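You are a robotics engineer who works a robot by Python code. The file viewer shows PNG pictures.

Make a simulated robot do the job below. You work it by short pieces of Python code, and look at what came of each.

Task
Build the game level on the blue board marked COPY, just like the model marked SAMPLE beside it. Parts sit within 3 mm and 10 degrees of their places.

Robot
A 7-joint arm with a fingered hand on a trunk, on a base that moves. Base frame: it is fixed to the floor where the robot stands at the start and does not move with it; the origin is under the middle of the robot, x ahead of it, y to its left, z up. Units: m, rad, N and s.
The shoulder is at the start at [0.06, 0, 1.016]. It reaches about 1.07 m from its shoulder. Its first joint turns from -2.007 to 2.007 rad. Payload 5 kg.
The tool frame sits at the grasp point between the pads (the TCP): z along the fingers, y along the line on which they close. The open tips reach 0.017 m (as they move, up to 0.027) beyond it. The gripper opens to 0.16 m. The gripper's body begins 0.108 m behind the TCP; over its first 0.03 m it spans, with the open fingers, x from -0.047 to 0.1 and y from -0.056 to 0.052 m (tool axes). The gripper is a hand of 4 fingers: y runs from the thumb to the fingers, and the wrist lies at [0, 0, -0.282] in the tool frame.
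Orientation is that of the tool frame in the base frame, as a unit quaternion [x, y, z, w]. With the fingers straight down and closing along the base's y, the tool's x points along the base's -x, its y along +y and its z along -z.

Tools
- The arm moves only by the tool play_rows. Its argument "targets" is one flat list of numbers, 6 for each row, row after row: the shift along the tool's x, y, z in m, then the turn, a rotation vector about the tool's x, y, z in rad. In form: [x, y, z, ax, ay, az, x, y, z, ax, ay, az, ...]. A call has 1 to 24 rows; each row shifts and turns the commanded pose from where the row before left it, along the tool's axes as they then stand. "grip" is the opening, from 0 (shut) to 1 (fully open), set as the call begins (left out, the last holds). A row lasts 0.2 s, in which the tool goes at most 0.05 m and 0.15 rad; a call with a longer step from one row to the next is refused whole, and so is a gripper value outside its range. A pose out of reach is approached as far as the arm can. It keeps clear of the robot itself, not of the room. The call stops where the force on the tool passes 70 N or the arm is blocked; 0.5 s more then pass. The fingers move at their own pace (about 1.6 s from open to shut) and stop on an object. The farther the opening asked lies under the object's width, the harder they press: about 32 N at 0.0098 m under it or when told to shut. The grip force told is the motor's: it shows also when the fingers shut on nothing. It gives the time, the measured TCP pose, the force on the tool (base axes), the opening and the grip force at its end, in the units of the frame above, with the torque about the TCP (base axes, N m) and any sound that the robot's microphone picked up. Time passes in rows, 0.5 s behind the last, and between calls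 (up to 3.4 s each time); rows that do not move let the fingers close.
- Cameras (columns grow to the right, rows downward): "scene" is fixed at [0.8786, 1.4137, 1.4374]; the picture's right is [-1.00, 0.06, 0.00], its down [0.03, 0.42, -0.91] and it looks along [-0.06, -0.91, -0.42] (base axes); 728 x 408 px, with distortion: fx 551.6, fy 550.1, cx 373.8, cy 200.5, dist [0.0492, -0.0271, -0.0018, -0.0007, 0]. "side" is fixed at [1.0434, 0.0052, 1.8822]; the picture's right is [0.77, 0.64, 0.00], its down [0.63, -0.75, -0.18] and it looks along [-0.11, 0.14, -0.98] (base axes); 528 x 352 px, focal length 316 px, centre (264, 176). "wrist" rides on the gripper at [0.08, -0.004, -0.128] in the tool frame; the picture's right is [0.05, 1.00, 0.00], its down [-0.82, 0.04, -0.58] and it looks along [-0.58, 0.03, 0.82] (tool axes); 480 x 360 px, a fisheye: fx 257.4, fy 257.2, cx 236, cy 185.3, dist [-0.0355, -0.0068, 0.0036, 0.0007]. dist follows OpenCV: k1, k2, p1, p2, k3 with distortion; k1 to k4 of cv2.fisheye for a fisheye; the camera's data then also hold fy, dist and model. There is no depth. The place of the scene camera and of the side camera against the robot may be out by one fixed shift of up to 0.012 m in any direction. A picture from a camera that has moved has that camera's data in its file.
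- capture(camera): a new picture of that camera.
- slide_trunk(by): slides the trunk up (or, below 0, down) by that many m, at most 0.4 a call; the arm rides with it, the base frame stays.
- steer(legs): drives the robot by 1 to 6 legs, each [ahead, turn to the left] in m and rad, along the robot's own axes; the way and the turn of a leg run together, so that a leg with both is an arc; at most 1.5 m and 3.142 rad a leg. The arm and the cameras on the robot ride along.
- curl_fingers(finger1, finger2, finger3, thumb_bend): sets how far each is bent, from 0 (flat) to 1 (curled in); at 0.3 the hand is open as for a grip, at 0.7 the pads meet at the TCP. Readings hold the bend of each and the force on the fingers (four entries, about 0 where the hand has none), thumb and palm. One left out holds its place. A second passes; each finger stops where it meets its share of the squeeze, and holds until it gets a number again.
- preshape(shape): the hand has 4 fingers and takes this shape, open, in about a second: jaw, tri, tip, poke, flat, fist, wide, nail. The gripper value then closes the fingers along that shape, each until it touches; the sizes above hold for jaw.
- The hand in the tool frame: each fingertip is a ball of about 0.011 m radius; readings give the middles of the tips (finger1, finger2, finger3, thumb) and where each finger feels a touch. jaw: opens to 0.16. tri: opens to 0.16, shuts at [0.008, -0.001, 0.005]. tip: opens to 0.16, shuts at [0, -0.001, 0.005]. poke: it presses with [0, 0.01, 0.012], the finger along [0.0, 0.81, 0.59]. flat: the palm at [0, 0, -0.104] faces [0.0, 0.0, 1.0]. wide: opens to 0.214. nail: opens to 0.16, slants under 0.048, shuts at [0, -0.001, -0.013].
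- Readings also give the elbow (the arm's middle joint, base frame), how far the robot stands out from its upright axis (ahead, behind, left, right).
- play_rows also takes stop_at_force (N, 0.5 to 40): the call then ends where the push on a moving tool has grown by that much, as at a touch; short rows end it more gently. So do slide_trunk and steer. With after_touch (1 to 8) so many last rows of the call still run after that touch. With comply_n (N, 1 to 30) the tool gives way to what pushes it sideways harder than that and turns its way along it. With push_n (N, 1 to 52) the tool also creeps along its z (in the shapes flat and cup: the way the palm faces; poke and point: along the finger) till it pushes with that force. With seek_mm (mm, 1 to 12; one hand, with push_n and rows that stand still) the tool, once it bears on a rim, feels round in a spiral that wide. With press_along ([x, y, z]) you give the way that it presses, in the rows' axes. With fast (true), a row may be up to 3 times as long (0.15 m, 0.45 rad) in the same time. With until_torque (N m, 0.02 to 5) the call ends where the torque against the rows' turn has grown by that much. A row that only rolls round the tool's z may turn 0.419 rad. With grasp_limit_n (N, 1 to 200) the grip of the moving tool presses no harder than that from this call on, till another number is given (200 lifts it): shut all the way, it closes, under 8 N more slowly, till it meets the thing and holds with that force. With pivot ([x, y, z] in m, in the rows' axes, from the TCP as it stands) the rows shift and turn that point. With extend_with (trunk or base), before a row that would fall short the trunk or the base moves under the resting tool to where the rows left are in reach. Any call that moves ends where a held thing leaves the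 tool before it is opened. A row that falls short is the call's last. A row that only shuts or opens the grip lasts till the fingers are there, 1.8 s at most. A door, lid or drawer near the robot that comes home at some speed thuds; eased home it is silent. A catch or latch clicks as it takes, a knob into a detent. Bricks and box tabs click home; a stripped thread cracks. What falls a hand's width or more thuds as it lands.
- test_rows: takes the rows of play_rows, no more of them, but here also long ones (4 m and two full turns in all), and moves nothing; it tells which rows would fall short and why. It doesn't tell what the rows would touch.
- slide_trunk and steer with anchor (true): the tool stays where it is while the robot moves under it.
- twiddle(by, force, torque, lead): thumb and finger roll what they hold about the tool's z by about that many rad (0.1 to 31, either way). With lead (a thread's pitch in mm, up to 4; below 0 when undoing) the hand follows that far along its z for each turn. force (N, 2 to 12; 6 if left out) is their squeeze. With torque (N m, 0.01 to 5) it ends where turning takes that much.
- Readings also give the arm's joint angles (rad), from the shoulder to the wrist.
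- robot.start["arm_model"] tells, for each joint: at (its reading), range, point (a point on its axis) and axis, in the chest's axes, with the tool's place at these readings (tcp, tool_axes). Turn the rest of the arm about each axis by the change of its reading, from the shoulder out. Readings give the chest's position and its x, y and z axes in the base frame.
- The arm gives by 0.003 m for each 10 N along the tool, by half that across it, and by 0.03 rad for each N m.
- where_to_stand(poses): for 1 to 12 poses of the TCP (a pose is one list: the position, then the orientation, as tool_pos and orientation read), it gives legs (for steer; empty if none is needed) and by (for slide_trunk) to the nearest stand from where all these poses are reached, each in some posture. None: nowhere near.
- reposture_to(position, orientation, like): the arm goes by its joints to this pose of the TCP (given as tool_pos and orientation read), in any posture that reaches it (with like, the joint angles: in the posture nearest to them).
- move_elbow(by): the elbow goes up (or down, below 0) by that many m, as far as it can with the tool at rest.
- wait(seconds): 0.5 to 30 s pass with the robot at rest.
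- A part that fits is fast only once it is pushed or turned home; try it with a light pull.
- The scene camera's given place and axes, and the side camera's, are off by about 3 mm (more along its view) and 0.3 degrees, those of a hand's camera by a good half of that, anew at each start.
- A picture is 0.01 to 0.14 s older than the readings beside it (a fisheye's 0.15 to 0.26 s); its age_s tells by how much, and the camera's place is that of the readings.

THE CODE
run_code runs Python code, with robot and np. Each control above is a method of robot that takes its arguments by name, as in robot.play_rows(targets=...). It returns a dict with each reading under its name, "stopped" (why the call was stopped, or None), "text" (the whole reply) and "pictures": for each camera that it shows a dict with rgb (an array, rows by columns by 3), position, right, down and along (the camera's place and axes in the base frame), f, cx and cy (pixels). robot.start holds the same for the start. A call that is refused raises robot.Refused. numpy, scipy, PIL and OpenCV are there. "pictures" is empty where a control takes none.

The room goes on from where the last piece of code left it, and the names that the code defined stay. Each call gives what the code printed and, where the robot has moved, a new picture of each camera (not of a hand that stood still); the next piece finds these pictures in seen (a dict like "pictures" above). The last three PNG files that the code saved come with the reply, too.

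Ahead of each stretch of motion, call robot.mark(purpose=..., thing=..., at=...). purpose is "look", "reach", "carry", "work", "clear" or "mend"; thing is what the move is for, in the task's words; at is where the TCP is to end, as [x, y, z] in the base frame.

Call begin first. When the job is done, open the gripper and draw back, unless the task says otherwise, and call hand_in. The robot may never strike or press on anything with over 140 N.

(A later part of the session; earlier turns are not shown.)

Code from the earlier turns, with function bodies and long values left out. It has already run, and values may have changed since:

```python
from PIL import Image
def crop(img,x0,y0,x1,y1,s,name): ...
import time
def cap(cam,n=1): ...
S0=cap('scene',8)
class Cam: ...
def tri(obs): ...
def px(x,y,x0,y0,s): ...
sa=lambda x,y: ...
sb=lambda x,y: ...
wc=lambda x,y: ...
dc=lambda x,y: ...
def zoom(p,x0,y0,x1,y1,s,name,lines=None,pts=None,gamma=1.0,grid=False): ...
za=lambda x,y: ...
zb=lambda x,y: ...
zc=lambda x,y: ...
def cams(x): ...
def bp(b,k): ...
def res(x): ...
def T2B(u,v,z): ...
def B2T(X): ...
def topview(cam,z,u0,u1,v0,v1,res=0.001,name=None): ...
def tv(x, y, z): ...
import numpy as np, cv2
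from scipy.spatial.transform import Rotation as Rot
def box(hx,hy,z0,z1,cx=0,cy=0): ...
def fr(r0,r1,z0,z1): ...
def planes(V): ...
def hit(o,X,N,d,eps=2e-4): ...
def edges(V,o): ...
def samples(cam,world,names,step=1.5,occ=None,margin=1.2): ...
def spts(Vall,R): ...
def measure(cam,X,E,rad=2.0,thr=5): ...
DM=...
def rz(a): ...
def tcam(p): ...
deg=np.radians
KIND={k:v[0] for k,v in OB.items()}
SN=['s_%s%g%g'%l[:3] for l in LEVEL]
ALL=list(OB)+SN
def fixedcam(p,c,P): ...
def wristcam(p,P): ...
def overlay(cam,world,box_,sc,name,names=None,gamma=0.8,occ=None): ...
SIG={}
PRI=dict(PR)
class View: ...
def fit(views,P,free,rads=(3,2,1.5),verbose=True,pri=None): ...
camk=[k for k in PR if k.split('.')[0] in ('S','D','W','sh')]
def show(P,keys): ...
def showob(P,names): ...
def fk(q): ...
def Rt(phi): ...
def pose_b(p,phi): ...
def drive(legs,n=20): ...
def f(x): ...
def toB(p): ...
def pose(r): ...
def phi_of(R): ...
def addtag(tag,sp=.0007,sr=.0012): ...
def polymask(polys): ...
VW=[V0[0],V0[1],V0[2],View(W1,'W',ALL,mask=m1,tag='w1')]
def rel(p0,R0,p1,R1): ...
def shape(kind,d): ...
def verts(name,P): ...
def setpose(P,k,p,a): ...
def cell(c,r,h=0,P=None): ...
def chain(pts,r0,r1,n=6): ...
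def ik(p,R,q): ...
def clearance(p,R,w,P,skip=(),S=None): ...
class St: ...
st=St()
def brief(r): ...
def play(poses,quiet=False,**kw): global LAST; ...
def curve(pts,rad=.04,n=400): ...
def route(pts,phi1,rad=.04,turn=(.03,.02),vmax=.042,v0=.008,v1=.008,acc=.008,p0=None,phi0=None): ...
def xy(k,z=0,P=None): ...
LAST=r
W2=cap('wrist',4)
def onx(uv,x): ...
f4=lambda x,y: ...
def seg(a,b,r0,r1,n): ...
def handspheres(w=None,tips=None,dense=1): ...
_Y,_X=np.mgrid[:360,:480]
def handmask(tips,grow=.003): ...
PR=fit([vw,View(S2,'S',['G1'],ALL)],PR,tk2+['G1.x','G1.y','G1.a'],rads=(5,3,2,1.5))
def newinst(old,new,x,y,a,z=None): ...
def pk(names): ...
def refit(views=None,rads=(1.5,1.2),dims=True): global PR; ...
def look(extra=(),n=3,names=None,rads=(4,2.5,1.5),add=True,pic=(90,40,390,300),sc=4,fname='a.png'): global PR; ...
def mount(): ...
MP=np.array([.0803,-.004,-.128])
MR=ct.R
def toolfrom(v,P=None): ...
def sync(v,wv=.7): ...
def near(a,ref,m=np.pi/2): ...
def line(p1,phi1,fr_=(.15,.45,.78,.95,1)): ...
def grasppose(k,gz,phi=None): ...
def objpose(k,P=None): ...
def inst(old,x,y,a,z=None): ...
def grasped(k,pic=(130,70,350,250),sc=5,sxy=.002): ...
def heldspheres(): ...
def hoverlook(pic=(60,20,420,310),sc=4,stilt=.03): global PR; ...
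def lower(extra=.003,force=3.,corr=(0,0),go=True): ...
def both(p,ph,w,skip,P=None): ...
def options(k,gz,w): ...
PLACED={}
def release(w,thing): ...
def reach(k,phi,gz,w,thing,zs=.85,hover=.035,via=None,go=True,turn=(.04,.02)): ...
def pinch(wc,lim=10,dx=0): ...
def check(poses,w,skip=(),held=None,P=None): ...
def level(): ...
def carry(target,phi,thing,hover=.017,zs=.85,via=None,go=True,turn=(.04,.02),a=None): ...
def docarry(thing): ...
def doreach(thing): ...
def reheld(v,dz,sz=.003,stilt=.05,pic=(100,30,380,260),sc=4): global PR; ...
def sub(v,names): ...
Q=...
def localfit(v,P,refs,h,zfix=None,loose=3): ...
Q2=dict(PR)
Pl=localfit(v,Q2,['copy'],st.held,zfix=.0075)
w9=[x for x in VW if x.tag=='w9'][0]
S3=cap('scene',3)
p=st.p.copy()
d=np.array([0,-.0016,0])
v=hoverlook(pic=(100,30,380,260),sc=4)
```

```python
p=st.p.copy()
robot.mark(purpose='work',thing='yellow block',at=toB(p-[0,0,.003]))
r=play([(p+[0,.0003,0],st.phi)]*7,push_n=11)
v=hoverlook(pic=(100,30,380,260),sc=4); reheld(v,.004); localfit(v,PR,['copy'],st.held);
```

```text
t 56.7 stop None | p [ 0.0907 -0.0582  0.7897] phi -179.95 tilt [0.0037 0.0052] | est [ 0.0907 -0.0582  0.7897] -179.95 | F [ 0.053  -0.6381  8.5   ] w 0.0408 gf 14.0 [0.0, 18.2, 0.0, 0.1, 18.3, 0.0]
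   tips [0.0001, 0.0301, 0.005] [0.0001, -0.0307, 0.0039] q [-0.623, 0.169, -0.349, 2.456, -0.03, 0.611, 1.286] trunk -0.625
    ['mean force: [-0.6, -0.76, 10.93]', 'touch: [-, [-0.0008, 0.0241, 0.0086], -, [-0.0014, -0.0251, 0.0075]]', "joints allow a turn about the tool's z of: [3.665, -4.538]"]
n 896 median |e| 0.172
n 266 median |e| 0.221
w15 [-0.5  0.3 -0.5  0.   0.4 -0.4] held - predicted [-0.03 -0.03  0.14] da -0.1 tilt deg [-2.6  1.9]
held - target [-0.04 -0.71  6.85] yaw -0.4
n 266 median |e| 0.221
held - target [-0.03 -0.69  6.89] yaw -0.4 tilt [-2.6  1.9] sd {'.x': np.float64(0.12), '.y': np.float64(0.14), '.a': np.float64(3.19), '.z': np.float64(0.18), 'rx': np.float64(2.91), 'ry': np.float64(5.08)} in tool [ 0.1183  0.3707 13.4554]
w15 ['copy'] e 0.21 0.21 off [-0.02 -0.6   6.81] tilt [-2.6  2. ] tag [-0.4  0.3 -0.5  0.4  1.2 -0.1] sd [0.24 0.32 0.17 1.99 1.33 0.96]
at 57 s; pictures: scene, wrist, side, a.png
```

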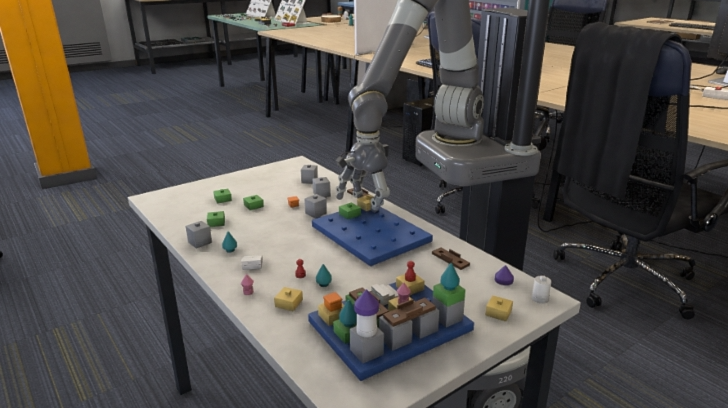

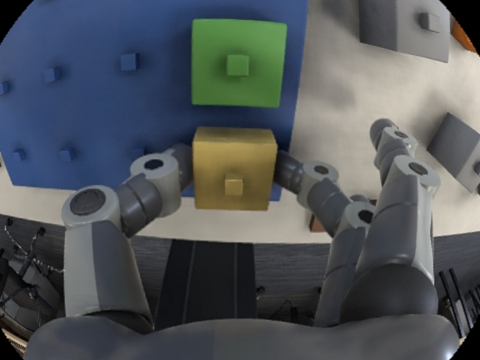

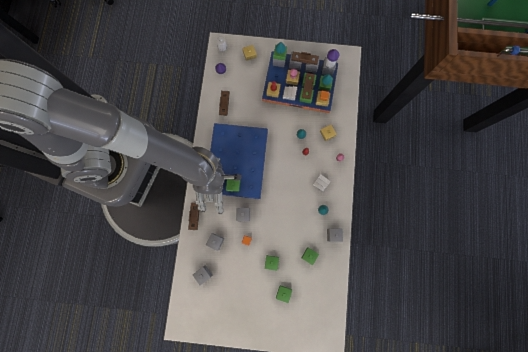

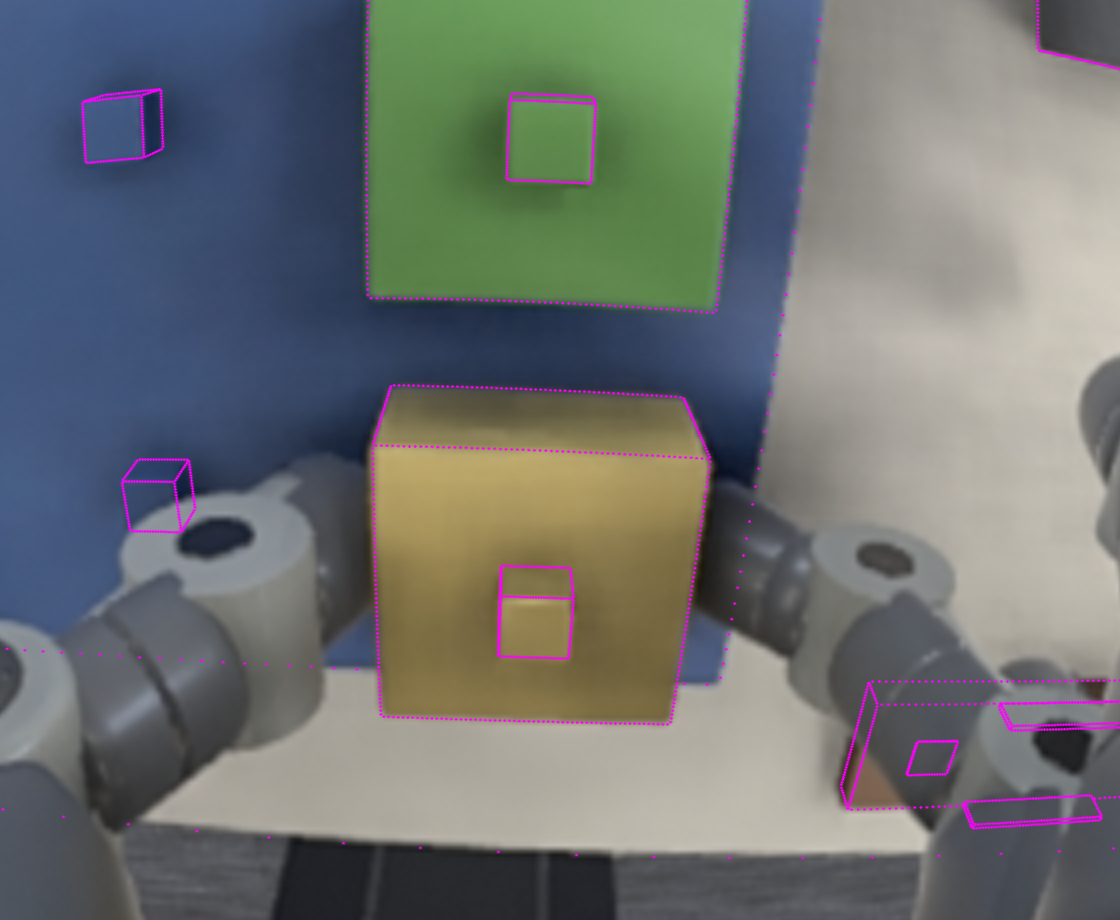

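```python
dz=.0033
cR=tcam(v.p).R; dW=cR.T@[0,0,dz]
for i in range(3): PR['W.%d'%i]+=dW[i]; PRI['W.%d'%i]=0; SIG['W.%d'%i]=.004
PR['zt']+=dz; PRI['zt']=PR['zt']; SIG['zt']=.00005; PR['sh.2']+=dz-.001
for k in list(PR):
    if k.endswith('.z'): PR[k]+=dz; PRI[k]=PR[k]
for k in PLACED:
    PR[k+'.z']=PRI[k+'.z']=PR['zt']+PR['BT']
ct=Cam(W2,MP+MR@[PR['W.%d'%i] for i in range(3)],MR@Rot.from_rotvec([PR['W.%d'%i] for i in (3,4,5)]).as_matrix()); _rays=ct.ray(np.stack([_X,_Y],-1).astype(float)); print(ct.pos,PR['zt'])
st.target=(cell(3,0),st.target[1])
robot.mark(purpose='clear',thing='yellow block',at=toB(st.p))
r=play([(st.p+[0,0,.003],st.phi)]*3,w=.058)
v=hoverlook(pic=(100,30,380,260),sc=4); reheld(v,.001); localfit(v,PR,['copy'],st.held);
```

```text
[ 0.0801 -0.0017 -0.1299] 0.7514774743494375
t 57.8 stop None | p [ 0.0907 -0.0582  0.7897] phi -179.95 tilt [0.0031 0.0032] | est [ 0.0908 -0.0592  0.7925] -179.93 | F [ 0.7483 -0.1416  0.    ] w 0.0605 gf 0.0 [0.0, 0.1, 0.1, 0.1, 0.4, 0.0]
   tips [0.0004, 0.0405, 0.0059] [0.0004, -0.0417, 0.004] q [-0.627, 0.168, -0.349, 2.456, -0.033, 0.611, 1.293] trunk -0.625
    ['mean force: [0.01, -0.16, 1.03]', 'touch: [-, -, -, [-0.0076, -0.0469, 0.0188]]', "joints allow a turn about the tool's z of: [3.665, -4.538]"]
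n 877 median |e| 0.298
n 209 median |e| 0.46
w16 [-0.4  0.5 -0.4 -0.9  0.6 -0.6] held - predicted [ 0.2   1.14 -3.06] da 1.0 tilt deg [-2.  -0.1]
held - target [0.16 0.5  4.07] yaw 0.6
n 300 median |e| 0.245
held - target [0.01 0.01 0.95] yaw 0.2 tilt [-0.5  0.1] sd {'.x': np.float64(0.12), '.y': np.float64(0.14), '.a': np.float64(3.07), '.z': np.float64(0.17), 'rx': np.float64(3.23), 'ry': np.float64(5.61)} in tool [ 0.7546  0.4225 16.341 ]
w16 ['copy'] e 0.18 0.23 off [0.03 0.23 1.11] tilt [-0.2  0.2] tag [-0.3  0.4 -0.1  0.5  1.7  0.6] sd [0.24 0.32 0.17 1.99 1.32 0.96]
at 58 s; pictures: scene, wrist, side, a.png
```

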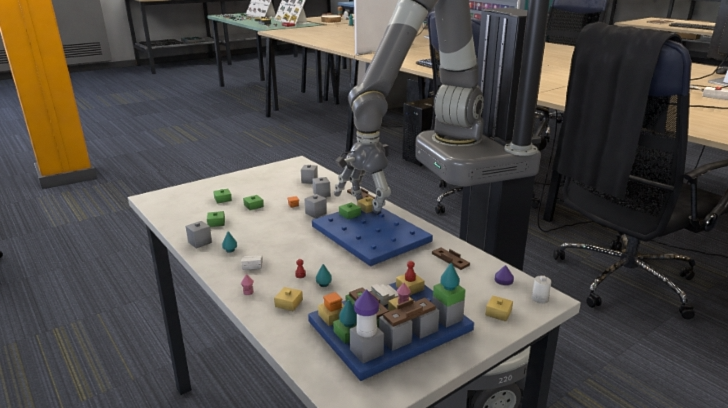

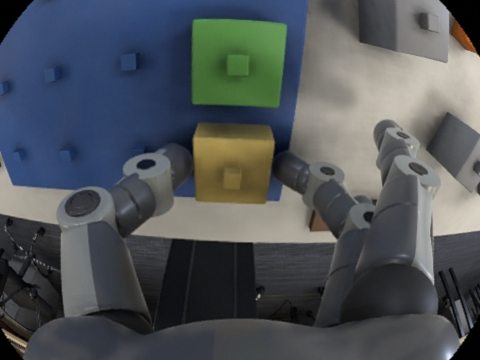

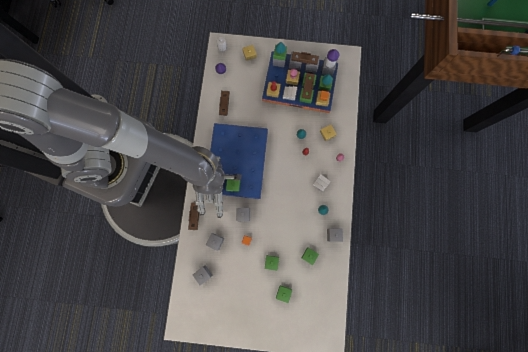

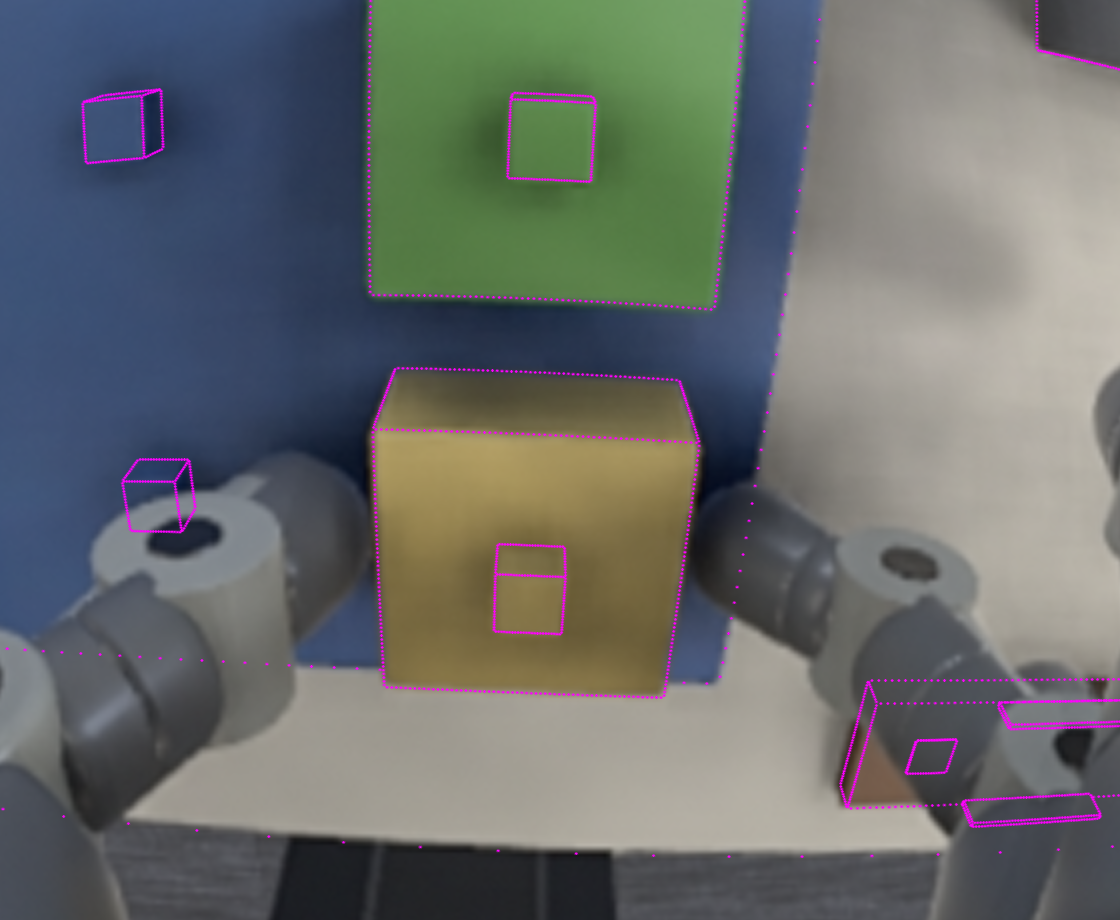

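```python
dz=.750-PR['zt']; dW=cR.T@[0,0,dz]
for i in range(3): PR['W.%d'%i]+=dW[i]
PR['zt']+=dz; PRI['zt']=PR['zt']; PR['sh.2']+=dz
for k in list(PR):
    if k.endswith('.z'): PR[k]+=dz; PRI[k]=PR[k]
t=cell(3,0); k=inst(st.held,t[0],t[1],st.target[1],t[2]); SIG[k+'.x']=SIG[k+'.y']=.001; SIG[k+'.a']=.05; SIG[k+'.z']=.0004; PLACED[k]=(t,st.target[1]); st.held=None
VW[:]=[x for x in VW if x.tag not in('w11','w12','w13','w15')]
VW[-1]=View(v.p,'W',ALL,mask=v.mask,tag=v.tag)
VW[0].w=VW[1].w=.25
for k_ in('zt',): SIG[k_]=.00005
def refit(views=None,rads=(1.5,1.2),dims=True):
    global PR,ct,_rays
    views=views or VW; names=sorted({k for v in views for k in v.names if k not in SN}); tags=[v.tag+'.%d'%i for v in views if v.tag for i in range(6)]
    ex=[k+e for k in names if k+'.z' in PR for e in('.z','.rx','.ry')]
    PR=fit(views,PR,camk+pk(names)+ex+sorted(set(tags))+(list(DM) if dims else []),rads=rads)
    show(PR,['zt','BT','h1','h2','bw','sw','sh','pitch','BW','BD']); show(PR,[k for k in camk if k[0]=='W']); showob(PR,['copy'])
    ct=Cam(W2,MP+MR@[PR['W.%d'%i] for i in range(3)],MR@Rot.from_rotvec([PR['W.%d'%i] for i in (3,4,5)]).as_matrix()); _rays=ct.ray(np.stack([_X,_Y],-1).astype(float))
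t0=time.time(); refit(); print(time.time()-t0)
for k,(c,r_) in zip(PLACED,((3,1),(3,0))): print(k,((objpose(k)[0]-cell(c,r_))*1000).round(2),np.degrees([PR[k+'.a'],PR[k+'.rx'],PR[k+'.ry']]).round(1))
show(PR,list(DM)); print(ct.pos)
def handspheres_n(w=None,tips=None,dense=1,_h=handspheres):
    S=_h(w,tips,dense)
    if dense>1: return S
    if tips is None: tips=[(.03,.124,-.0145),(0,w/2+.010,.006),(-.03,.124,-.0145),(0,-w/2-.012,.004)]
    return np.r_[S,[[x,tips[1][1]+.003,.0175,.002] for x in(-.006,.006)],[[x,tips[3][1]-.004,.0175,.002] for x in(-.006,.006)]]
handspheres=handspheres_n
st.p=toolfrom(v)[0]; st.off=np.zeros(2)
def grasppose(k,gz,phi=None):
    ph=near(PR[k+'.a'],st.phi) if phi is None else phi
    return xy(k,PR['zt']+gz+.005)+rz(PR[k+'.a'])@np.r_[st.off,0]-Rt(ph)@[.0005,-.0007,0],ph
st.off=np.array([.011,0])
reach('stairs',59,.017,.06,'stairs',zs=.86,go=False,hover=.04)
print(both(st.g,st.gphi,.06,('stairs',)))
```

```text
n 22101 median |e| 0.209
zt=750.0  BT=21.1  h1=23.2  h2=47.6  bw=21.7  sw=4.7  sh=8.0  pitch=61.9  BW=129.3  BD=99.3
W.0=2.5  W.1=0.6  W.2=-0.2  W.3=-2.9  W.4=2.5  W.5=-1.0
copy -0.0014 0.0024 0.0 | 
20.138043880462646
G1b_4 [-0.4   0.26  1.3 ] [ 0.4 -0.2  0.2]
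Y2_14 [ 0.09 -0.03  0.82] [ 0.4 -0.1  0. ]
bw=21.7  h1=23.2  h2=47.6  sw=4.7  sh=8.0  BW=129.3  BD=99.3  BT=21.1  pitch=61.9  tr0=11.0  tz0=13.4  tr1=20.7  tz1=55.3  rr0=12.0  rz0=8.4  rr1=3.9  rz1=28.0  rhz=33.6  rhr=8.3  pr0=11.0  pz0=8.9  pr1=10.8  pz1=26.9  pr2=13.4  pz2=41.7  wr=17.4  wz=47.1  fr=20.7  fz0=10.9  fz1=40.4  cw=12.4  cl=12.6  cz0=16.0  cw1=12.7  cl1=14.0  cz1=22.0  bl=47.8  bb=15.7  bt=7.8  rl=17.6  rt=1.3  rz=15.6  hw=5.1  s0=11.0  s1=17.8  s2=18.3  s3=24.0  TW=570.3  TD=298.9
[ 0.08   -0.0015 -0.1285]
34 rows; clear mm: 3:copy 8:Y2_14 21 39 46 45 45 46 47 46 43 42 43 46 50 56 65 69 69 71 76 73 72 72 72 73 73 73 74 70 63 49 34 26
phi 59.13321529104892
   59: 4 red / 4 red
at 58 s; pictures: none, as the robot has not moved
```

```python
def cell(c,r,h=0,P=None):
    P=P or PR; return np.array([P['copy.x'],P['copy.y'],P['zt']+P['BT']+.001+h])+rz(P['copy.a'])@[(c-1.5)*P['pitch'],(r-1)*P['pitch'],0]
for k in PLACED: PRI[k+'.z']=cell(0,0)[2]
ROLL=[.26]
def route(pts,phi1,rad=.04,turn=(.03,.02),vmax=.042,v0=.008,v1=.008,acc=.008,p0=None,phi0=None):
    p0=st.p if p0 is None else p0; phi0=st.phi if phi0 is None else phi0
    X,s=curve([p0]+list(pts),rad); L=s[-1]; a,b=min(turn[0],L*.4),L-min(turn[1],L*.4)
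    t=np.clip((s-a)/(b-a),0,1); e=np.cumsum(np.clip(np.minimum(t,1-t)/.15,0,1)); e=e/max(e[-1],1e-9); ph=phi0+(phi1-phi0)*e
    v=np.minimum(vmax,np.sqrt(np.minimum(v0**2+2*acc*s,v1**2+2*acc*(L-s))))
    dt=np.maximum(np.diff(s)/v[1:],np.abs(np.diff(ph))/ROLL[0]); T=np.r_[0,np.cumsum(dt)]; n=int(np.ceil(T[-1])); tt=np.linspace(0,T[-1],n+1)[1:]
    return [(np.array([np.interp(u,T,X[:,i]) for i in range(3)]),float(np.interp(u,T,ph))) for u in tt]
st.off=np.array([.006,0])
reach('stairs',59,.0168,.06,'stairs',zs=.86,go=False,hover=.04,turn=(.04,.03))
print(both(st.g,st.gphi,.06,('stairs',)))
try: doreach('stairs')
except robot.Refused as e: print('refused',e)
```

```text
23 rows; clear mm: 3:copy 7:Y2_14 19 38 45 45 46 42 41 44 52 66 69 74 72 72 74 76 73 62 48 34 26
phi 59.13321529104892
   59: 8 red / 8 red
refused row 4 steps farther than a row can; nothing moved
at 58 s; pictures: scene, wrist, side
```

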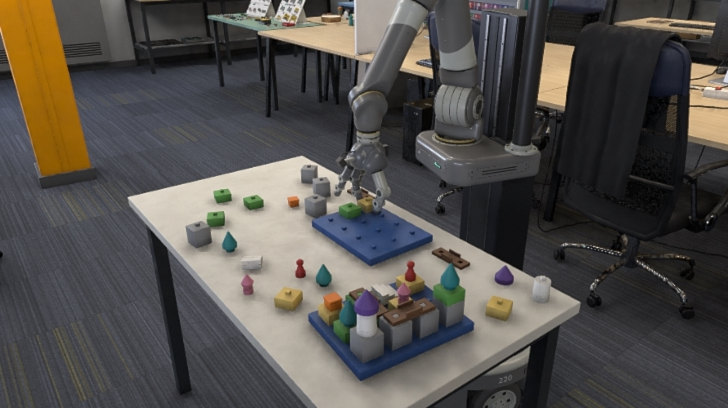

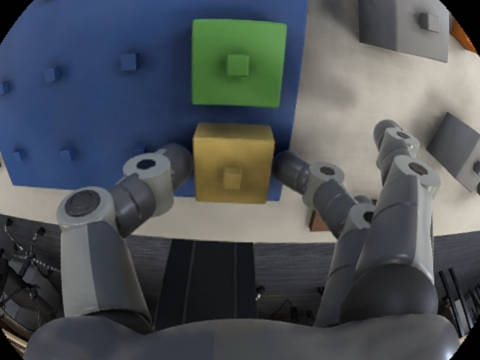

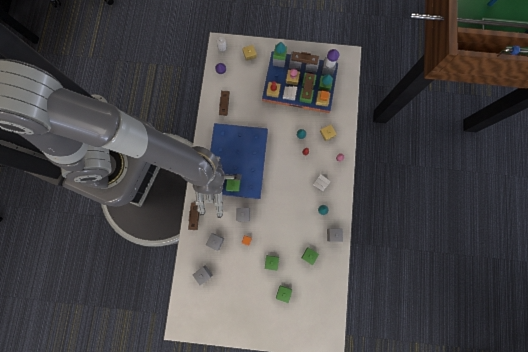

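```python
def needfast(ps):
    ph=[st.phi]+[q[1] for q in ps]; return {'fast':True} if np.abs(np.diff(ph)).max()>.148 else {}
def doreach(thing):
    if st.worst<.0015: print('NOT MOVED'); return
    level(); robot.mark(purpose='reach',thing=thing,at=toB(st.g))
    for i in range(0,len(st.ps),24): play(st.ps[i:i+24],**needfast(st.ps[i:i+24]),**({'w':st.w} if i==0 and abs(st.w-LAST['grip_width'])>.0035 else {}))
    k=st.k; p0=xy(k); a0=PR[k+'.a']; v=look(pk([k]),pic=(60,20,420,310)); sync(v); st.v=v
    print('shift',(xy(k)-p0)[:2]*1000,'%.1f'%np.degrees(PR[k+'.a']-a0))
doreach('stairs')
```

```text
t 62.9 stop None | p [0.0425 0.3173 0.8114] phi 59.16 tilt [-0.0013  0.0059] | est [0.0427 0.3168 0.8117] 59.13 | F [ 0.5852  0.6911 -0.3   ] w 0.0586 gf 0.1 [0.0, 0.0, 0.1, 0.0, 0.0, 0.0]
   tips [0.0001, 0.0388, 0.0064] [0.0004, -0.0417, 0.004] q [-0.201, 0.956, 0.321, 1.044, -0.674, 1.398, -2.8] trunk -0.625
    ["joints allow a turn about the tool's z of: [6.283, -0.175]"]
n 803 median |e| 0.31
w17 [-0.  -0.2  1.2 -1.8 -0.5  0.7]
shift [0.157  0.3752] -0.1
at 63 s; pictures: scene, wrist, side, a.png
```

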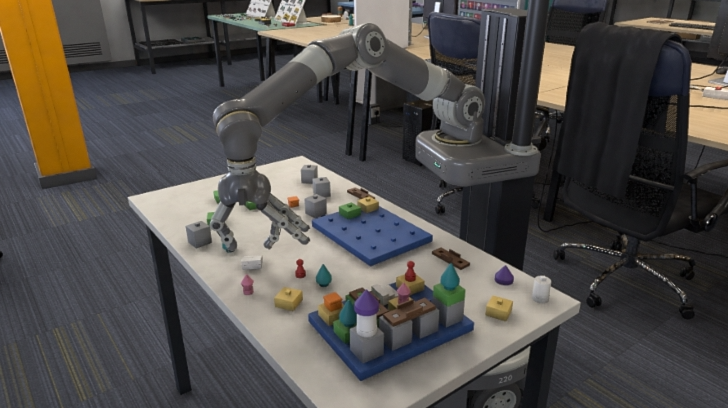

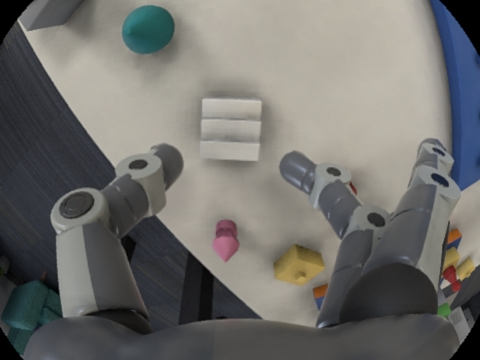

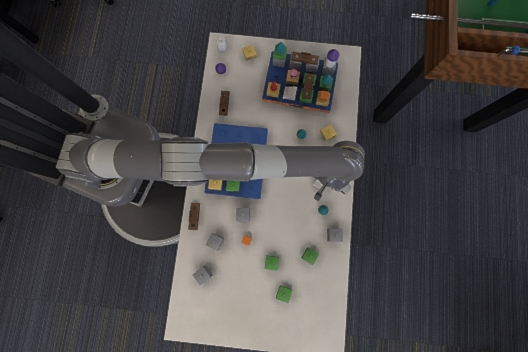

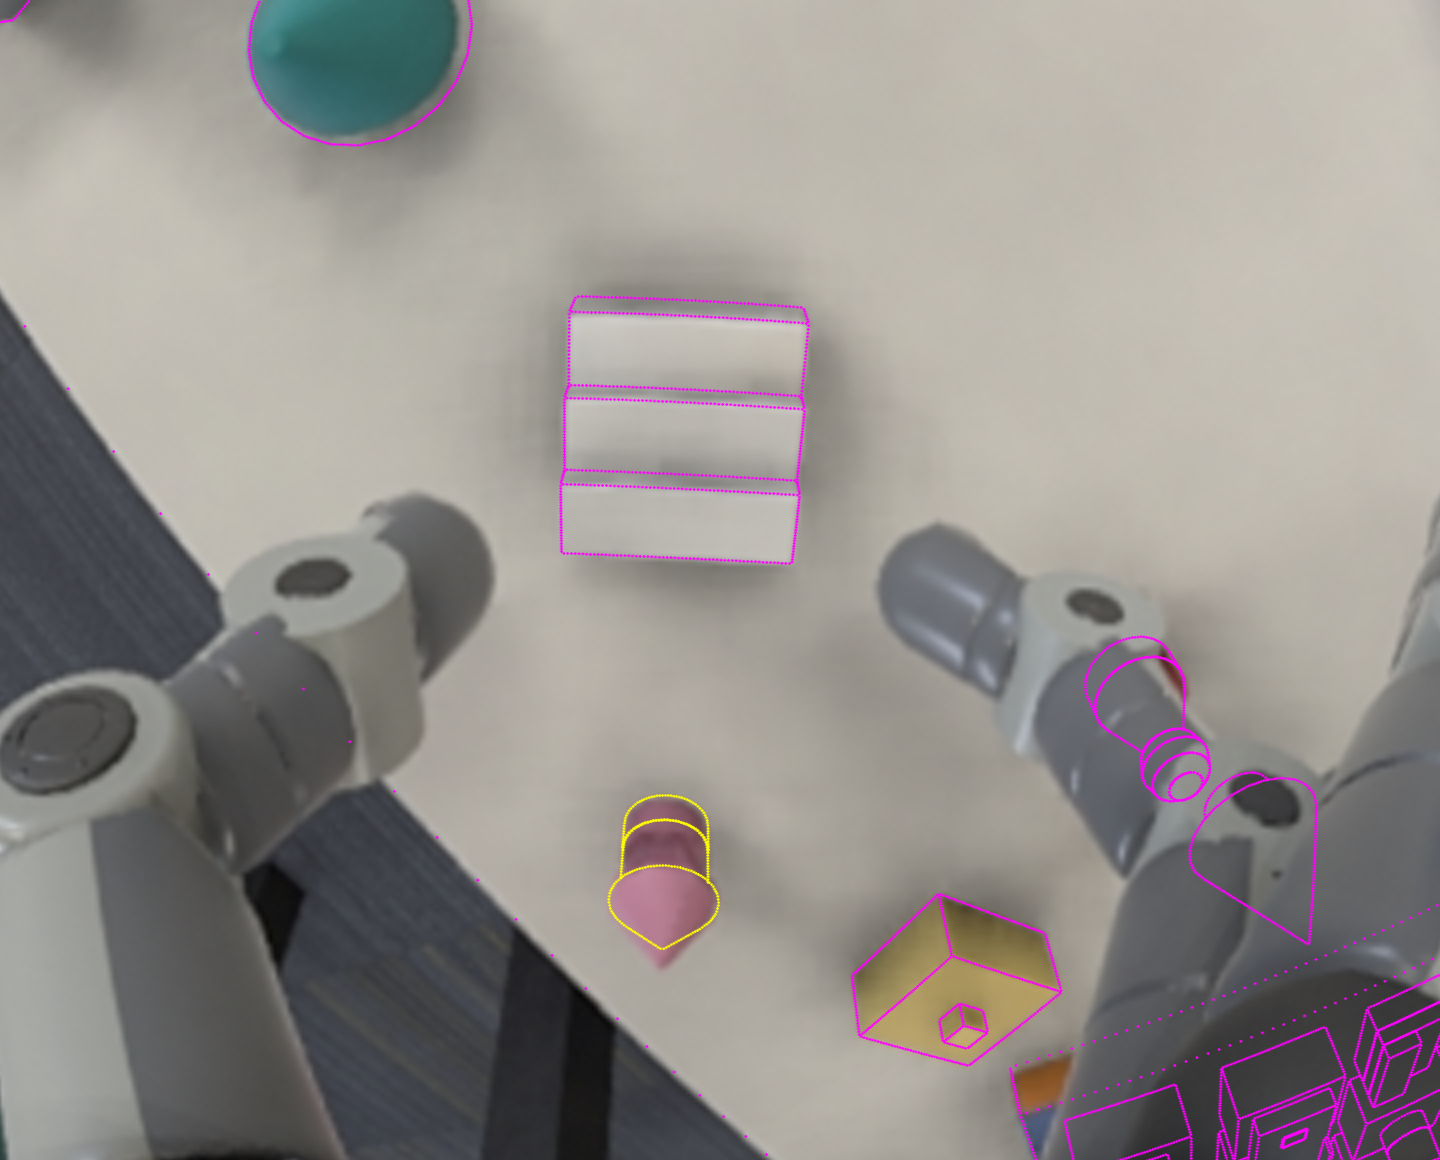

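```python
PR['pz2']=.0455
pinch(0,lim=12); grasped(st.k); st.off=np.zeros(2)
im1=overlay(VW[0].cam(PR),{k:verts(k,PR) for k in ALL},(355,272,415,315),12,None,names=['s_st10'],gamma=1); im2=zoom(S0,355,272,415,315,12,None)
Image.fromarray(np.hstack([im1,im2])).save('b.png')
carry(cell(1,0),-90,'stairs',zs=.86,hover=.012,a=PR['copy.a'],go=False)
```

```text
5 rows; clear mm: 28 18 10:red 8:red 8:red
t 66.0 stop None | p [0.0424 0.3188 0.7702] phi 59.16 tilt [-0.0013  0.0059] | est [0.0429 0.317  0.7718] 59.01 | F [0.1116 0.166  0.    ] w 0.0404 gf 11.8 [0.1, 10.5, 0.1, 0.0, 10.5, 0.0]
   tips [0.0006, 0.0291, 0.0052] [0.0003, -0.0339, 0.0042] q [-0.201, 1.009, 0.321, 1.059, -0.665, 1.316, -2.759] trunk -0.625
    ['mean force: [-0.12, -0.16, -0.18]', 'touch: [-, [0.0001, 0.021, 0.0059], -, [-0.0003, -0.0232, 0.0037]]', "joints allow a turn about the tool's z of: [6.283, -0.349]"]
idle [0.0303, 0.1088, -0.0031]
n 808 median |e| 0.409
w18 [-0.   0.1  0.8  1.  -1.1 -0.3]
moved by pinch [0.1708 0.2656] -0.1 deg in tool [ 7.2433 -0.7135 19.9433] da 89.8
17 rows; clear mm: 8:red 10:red 16 34 50 56 58 59 65 69 63 67 69 58 36 21 13
phi -89.76281862060364 a 0.043680905288985994
at the seat:   -90: 61 G1b_4 / 55 G1b_4
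at 66 s; pictures: scene, wrist, side, a.png, b.png
```

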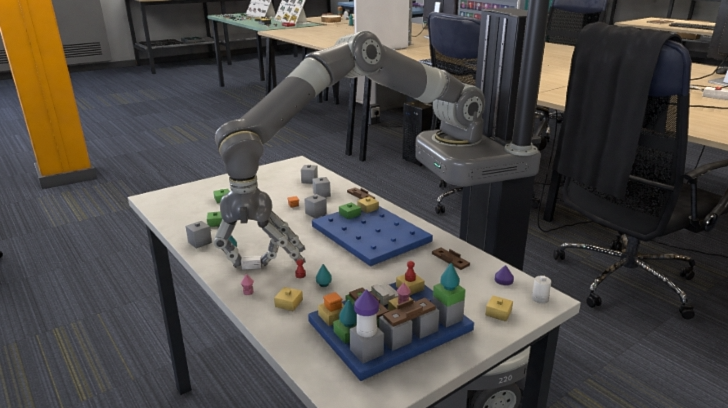

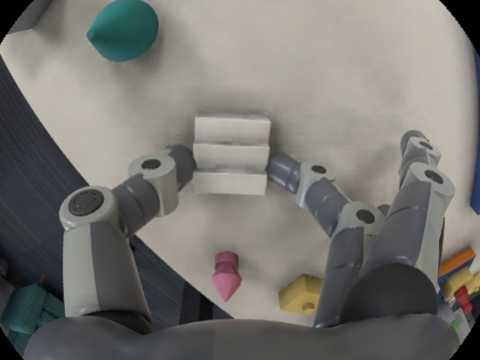

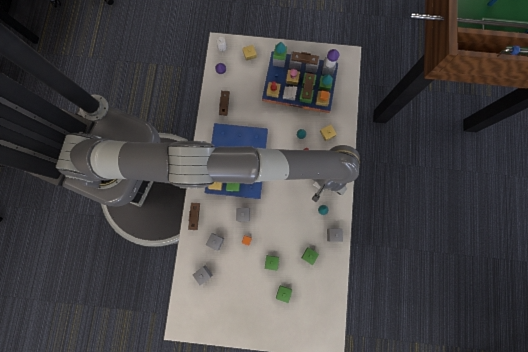

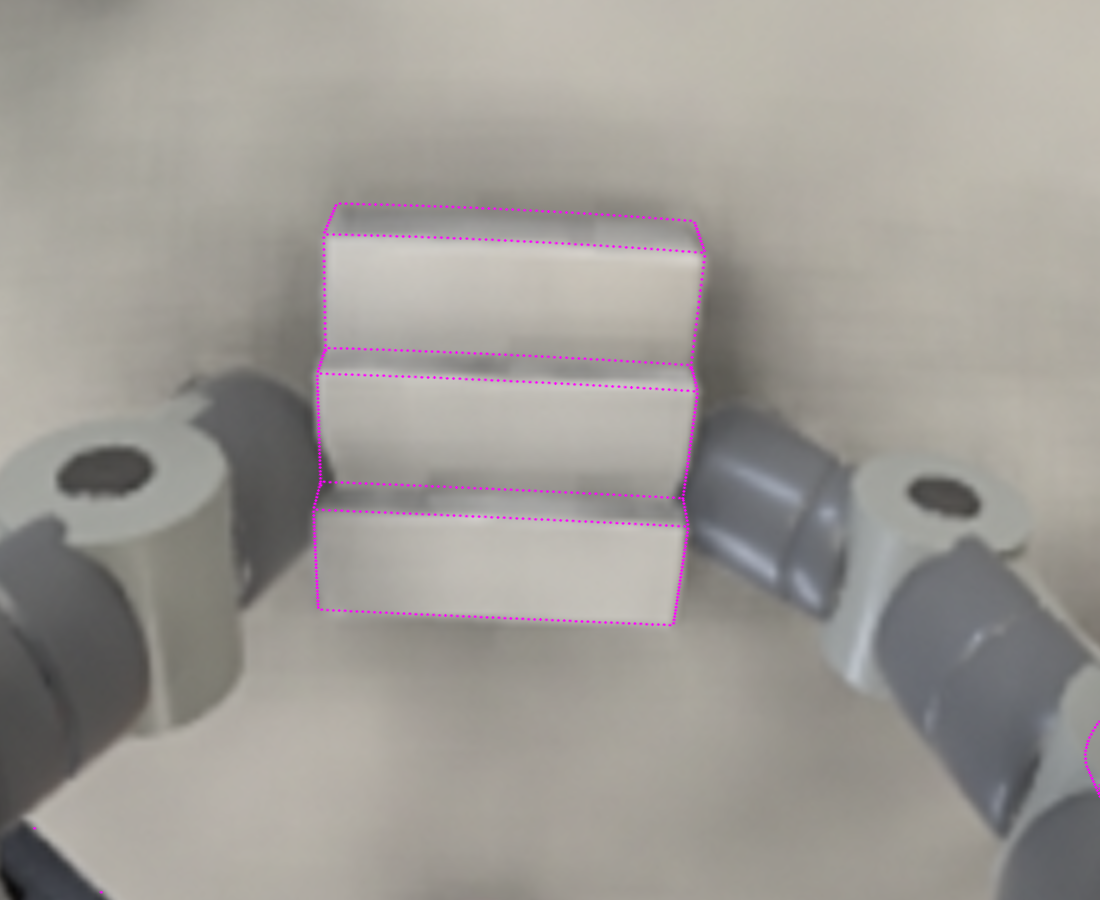

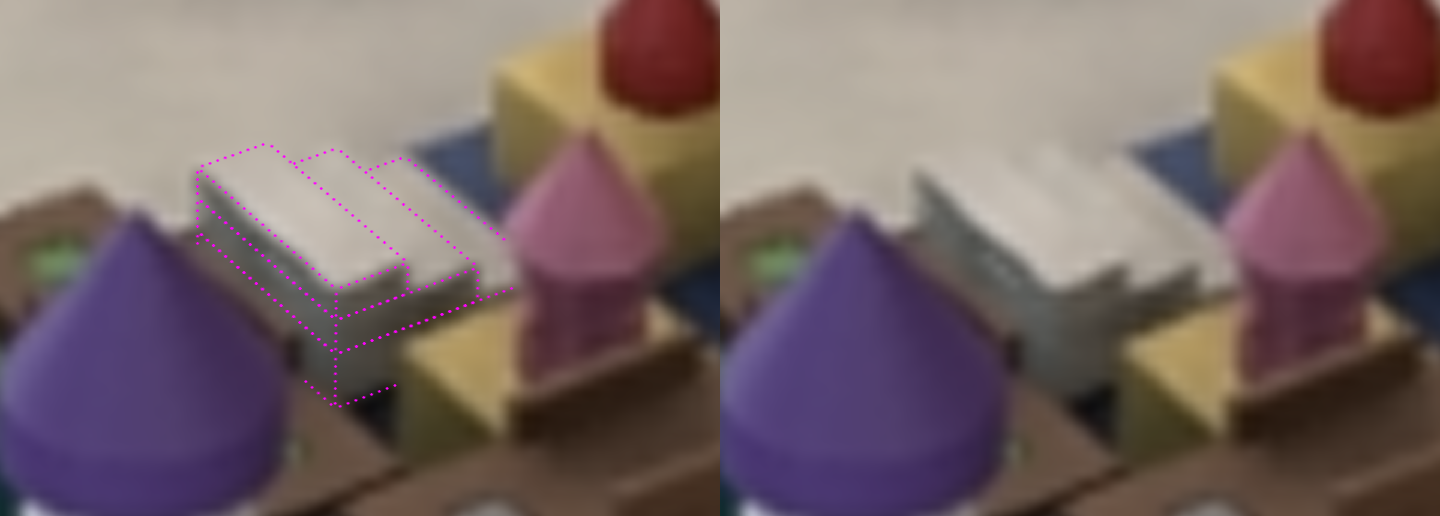

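```python
def docarry(thing):
    robot.mark(purpose='carry',thing=thing,at=toB(st.g)); level()
    for i in range(0,len(st.ps),24): play(st.ps[i:i+24],**needfast(st.ps[i:i+24]))
    print('idle',LAST['fingertips'][0]); st.v=hoverlook()
_route=route
def route(*a,**k):
    for ROLL[0] in (.145,.18,.22,.26,.3):
        ps=_route(*a,**k)
        if len(ps)<=24: break
    return ps
carry(cell(1,0),-90,'stairs',zs=.86,hover=.012,a=PR['copy.a'],turn=(.05,.03))
```

```text
22 rows; clear mm: 8:red 10:red 15 33 50 55 58 58 58 59 63 68 69 64 63 68 69 69 56 35 20 13
phi -89.76281862060364 a 0.043680905288985994
at the seat:   -90: 61 G1b_4 / 55 G1b_4
t 70.8 stop None | p [-0.0269 -0.0581  0.7996] phi -89.87 tilt [-0.0026 -0.0036] | est [-0.0269 -0.0581  0.7996] -89.87 | F [ 0.4979 -0.3348  0.1   ] w 0.0403 gf 12.1 [0.0, 10.5, 0.0, 0.1, 10.4, 0.0]
   tips [0.0006, 0.0291, 0.0052] [0.0003, -0.0339, 0.0042] q [-0.632, 0.178, 0.005, 2.384, -0.178, 0.677, 0.166] trunk -0.625
    ['touch: [-, [0.0002, 0.0211, 0.0054], -, [0.0001, -0.0236, 0.0039]]', "joints allow a turn about the tool's z of: [4.014, -3.84]"]
idle [0.0305, 0.0956, 0.0047]
n 911 median |e| 0.245
n 350 median |e| 0.301
w19 [ 0.7 -0.6  3.3  1.8 -2.2  0.1] held - predicted [0.64 0.19 0.3 ] da 0.0 tilt deg [-0.6 -2. ]
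held - target [-1.18  0.16 11.89] yaw 0.0
at 71 s; pictures: scene, wrist, side, a.png
```

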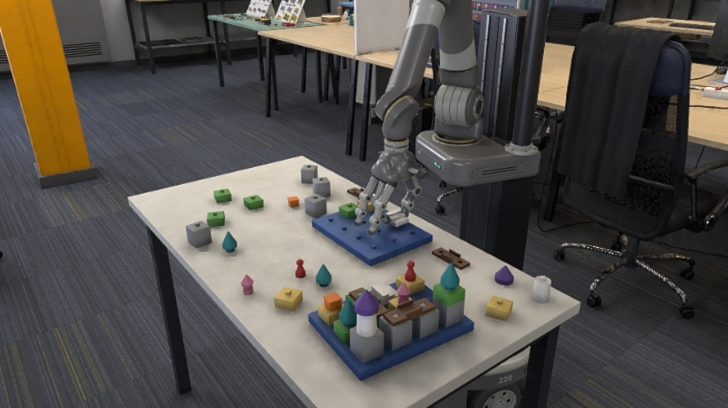

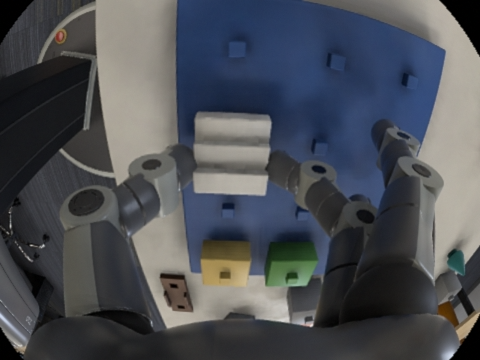

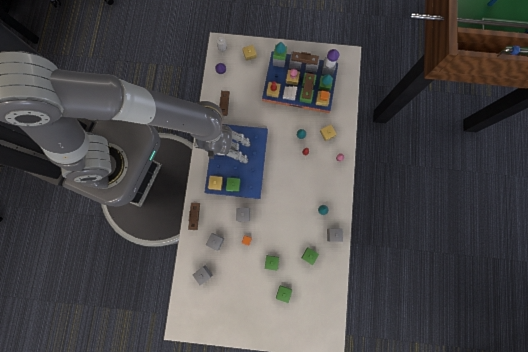

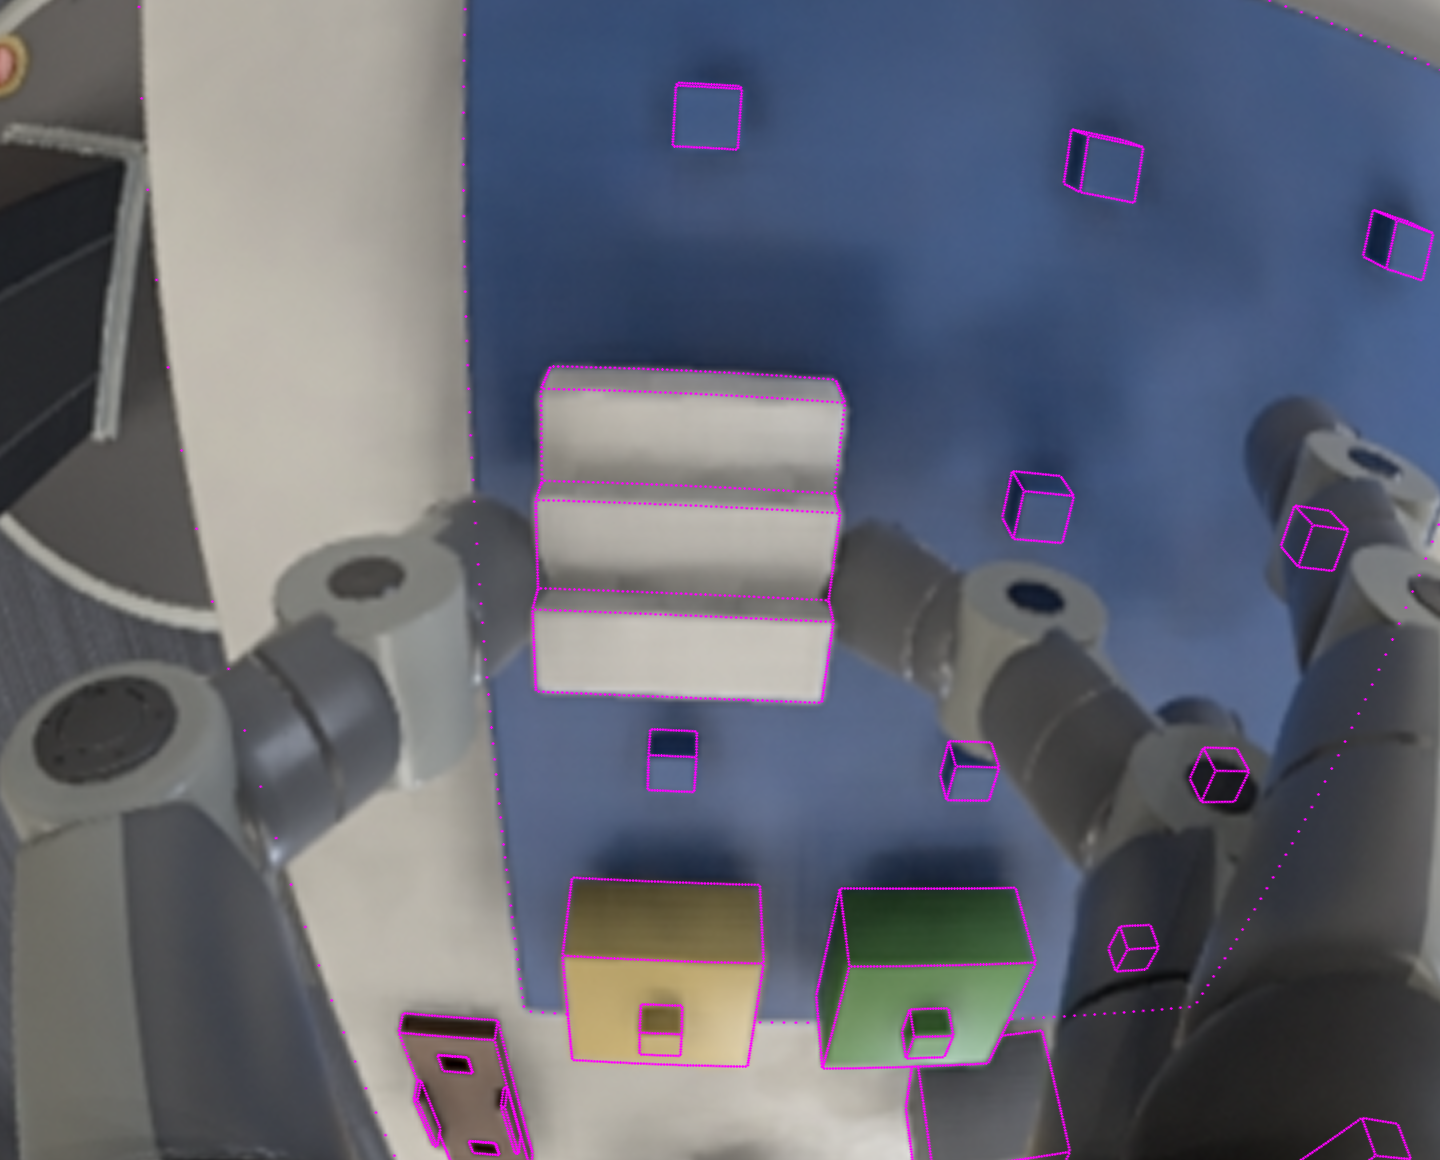

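```python
def nudge(zto=.009,gain=1.,corr=(0,0)):
    p,R=objpose(st.held); t,a=st.target; d=(t-p)*gain; d[:2]+=corr; d[2]=t[2]+zto-p[2]
    da=0 if KIND[st.held] in('tree','pink','red','roof') or abs(a-PR[st.held+'.a'])<deg(.8) else a-PR[st.held+'.a']
    p0=p.copy(); play([(st.p+d*[1,1,.5],st.phi+da),(st.p+d,st.phi+da)],quiet=True)
    c=st.v.cam(PR); st.v=hoverlook(); print('asked',(d*1000).round(2),'got',((objpose(st.held)[0]-p0)*1000).round(2))
nudge()
```

```text
n 891 median |e| 0.239
n 361 median |e| 0.31
w20 [ 1.1  0.  -0.2  2.  -0.6 -0.5] held - predicted [0.65 0.21 0.31] da 0.1 tilt deg [-0.5 -2. ]
held - target [0.29 0.17 7.11] yaw 0.1
asked [ 1.18 -0.16 -2.89] got [ 1.47  0.01 -4.78]
at 72 s; pictures: scene, wrist, side, a.png
```

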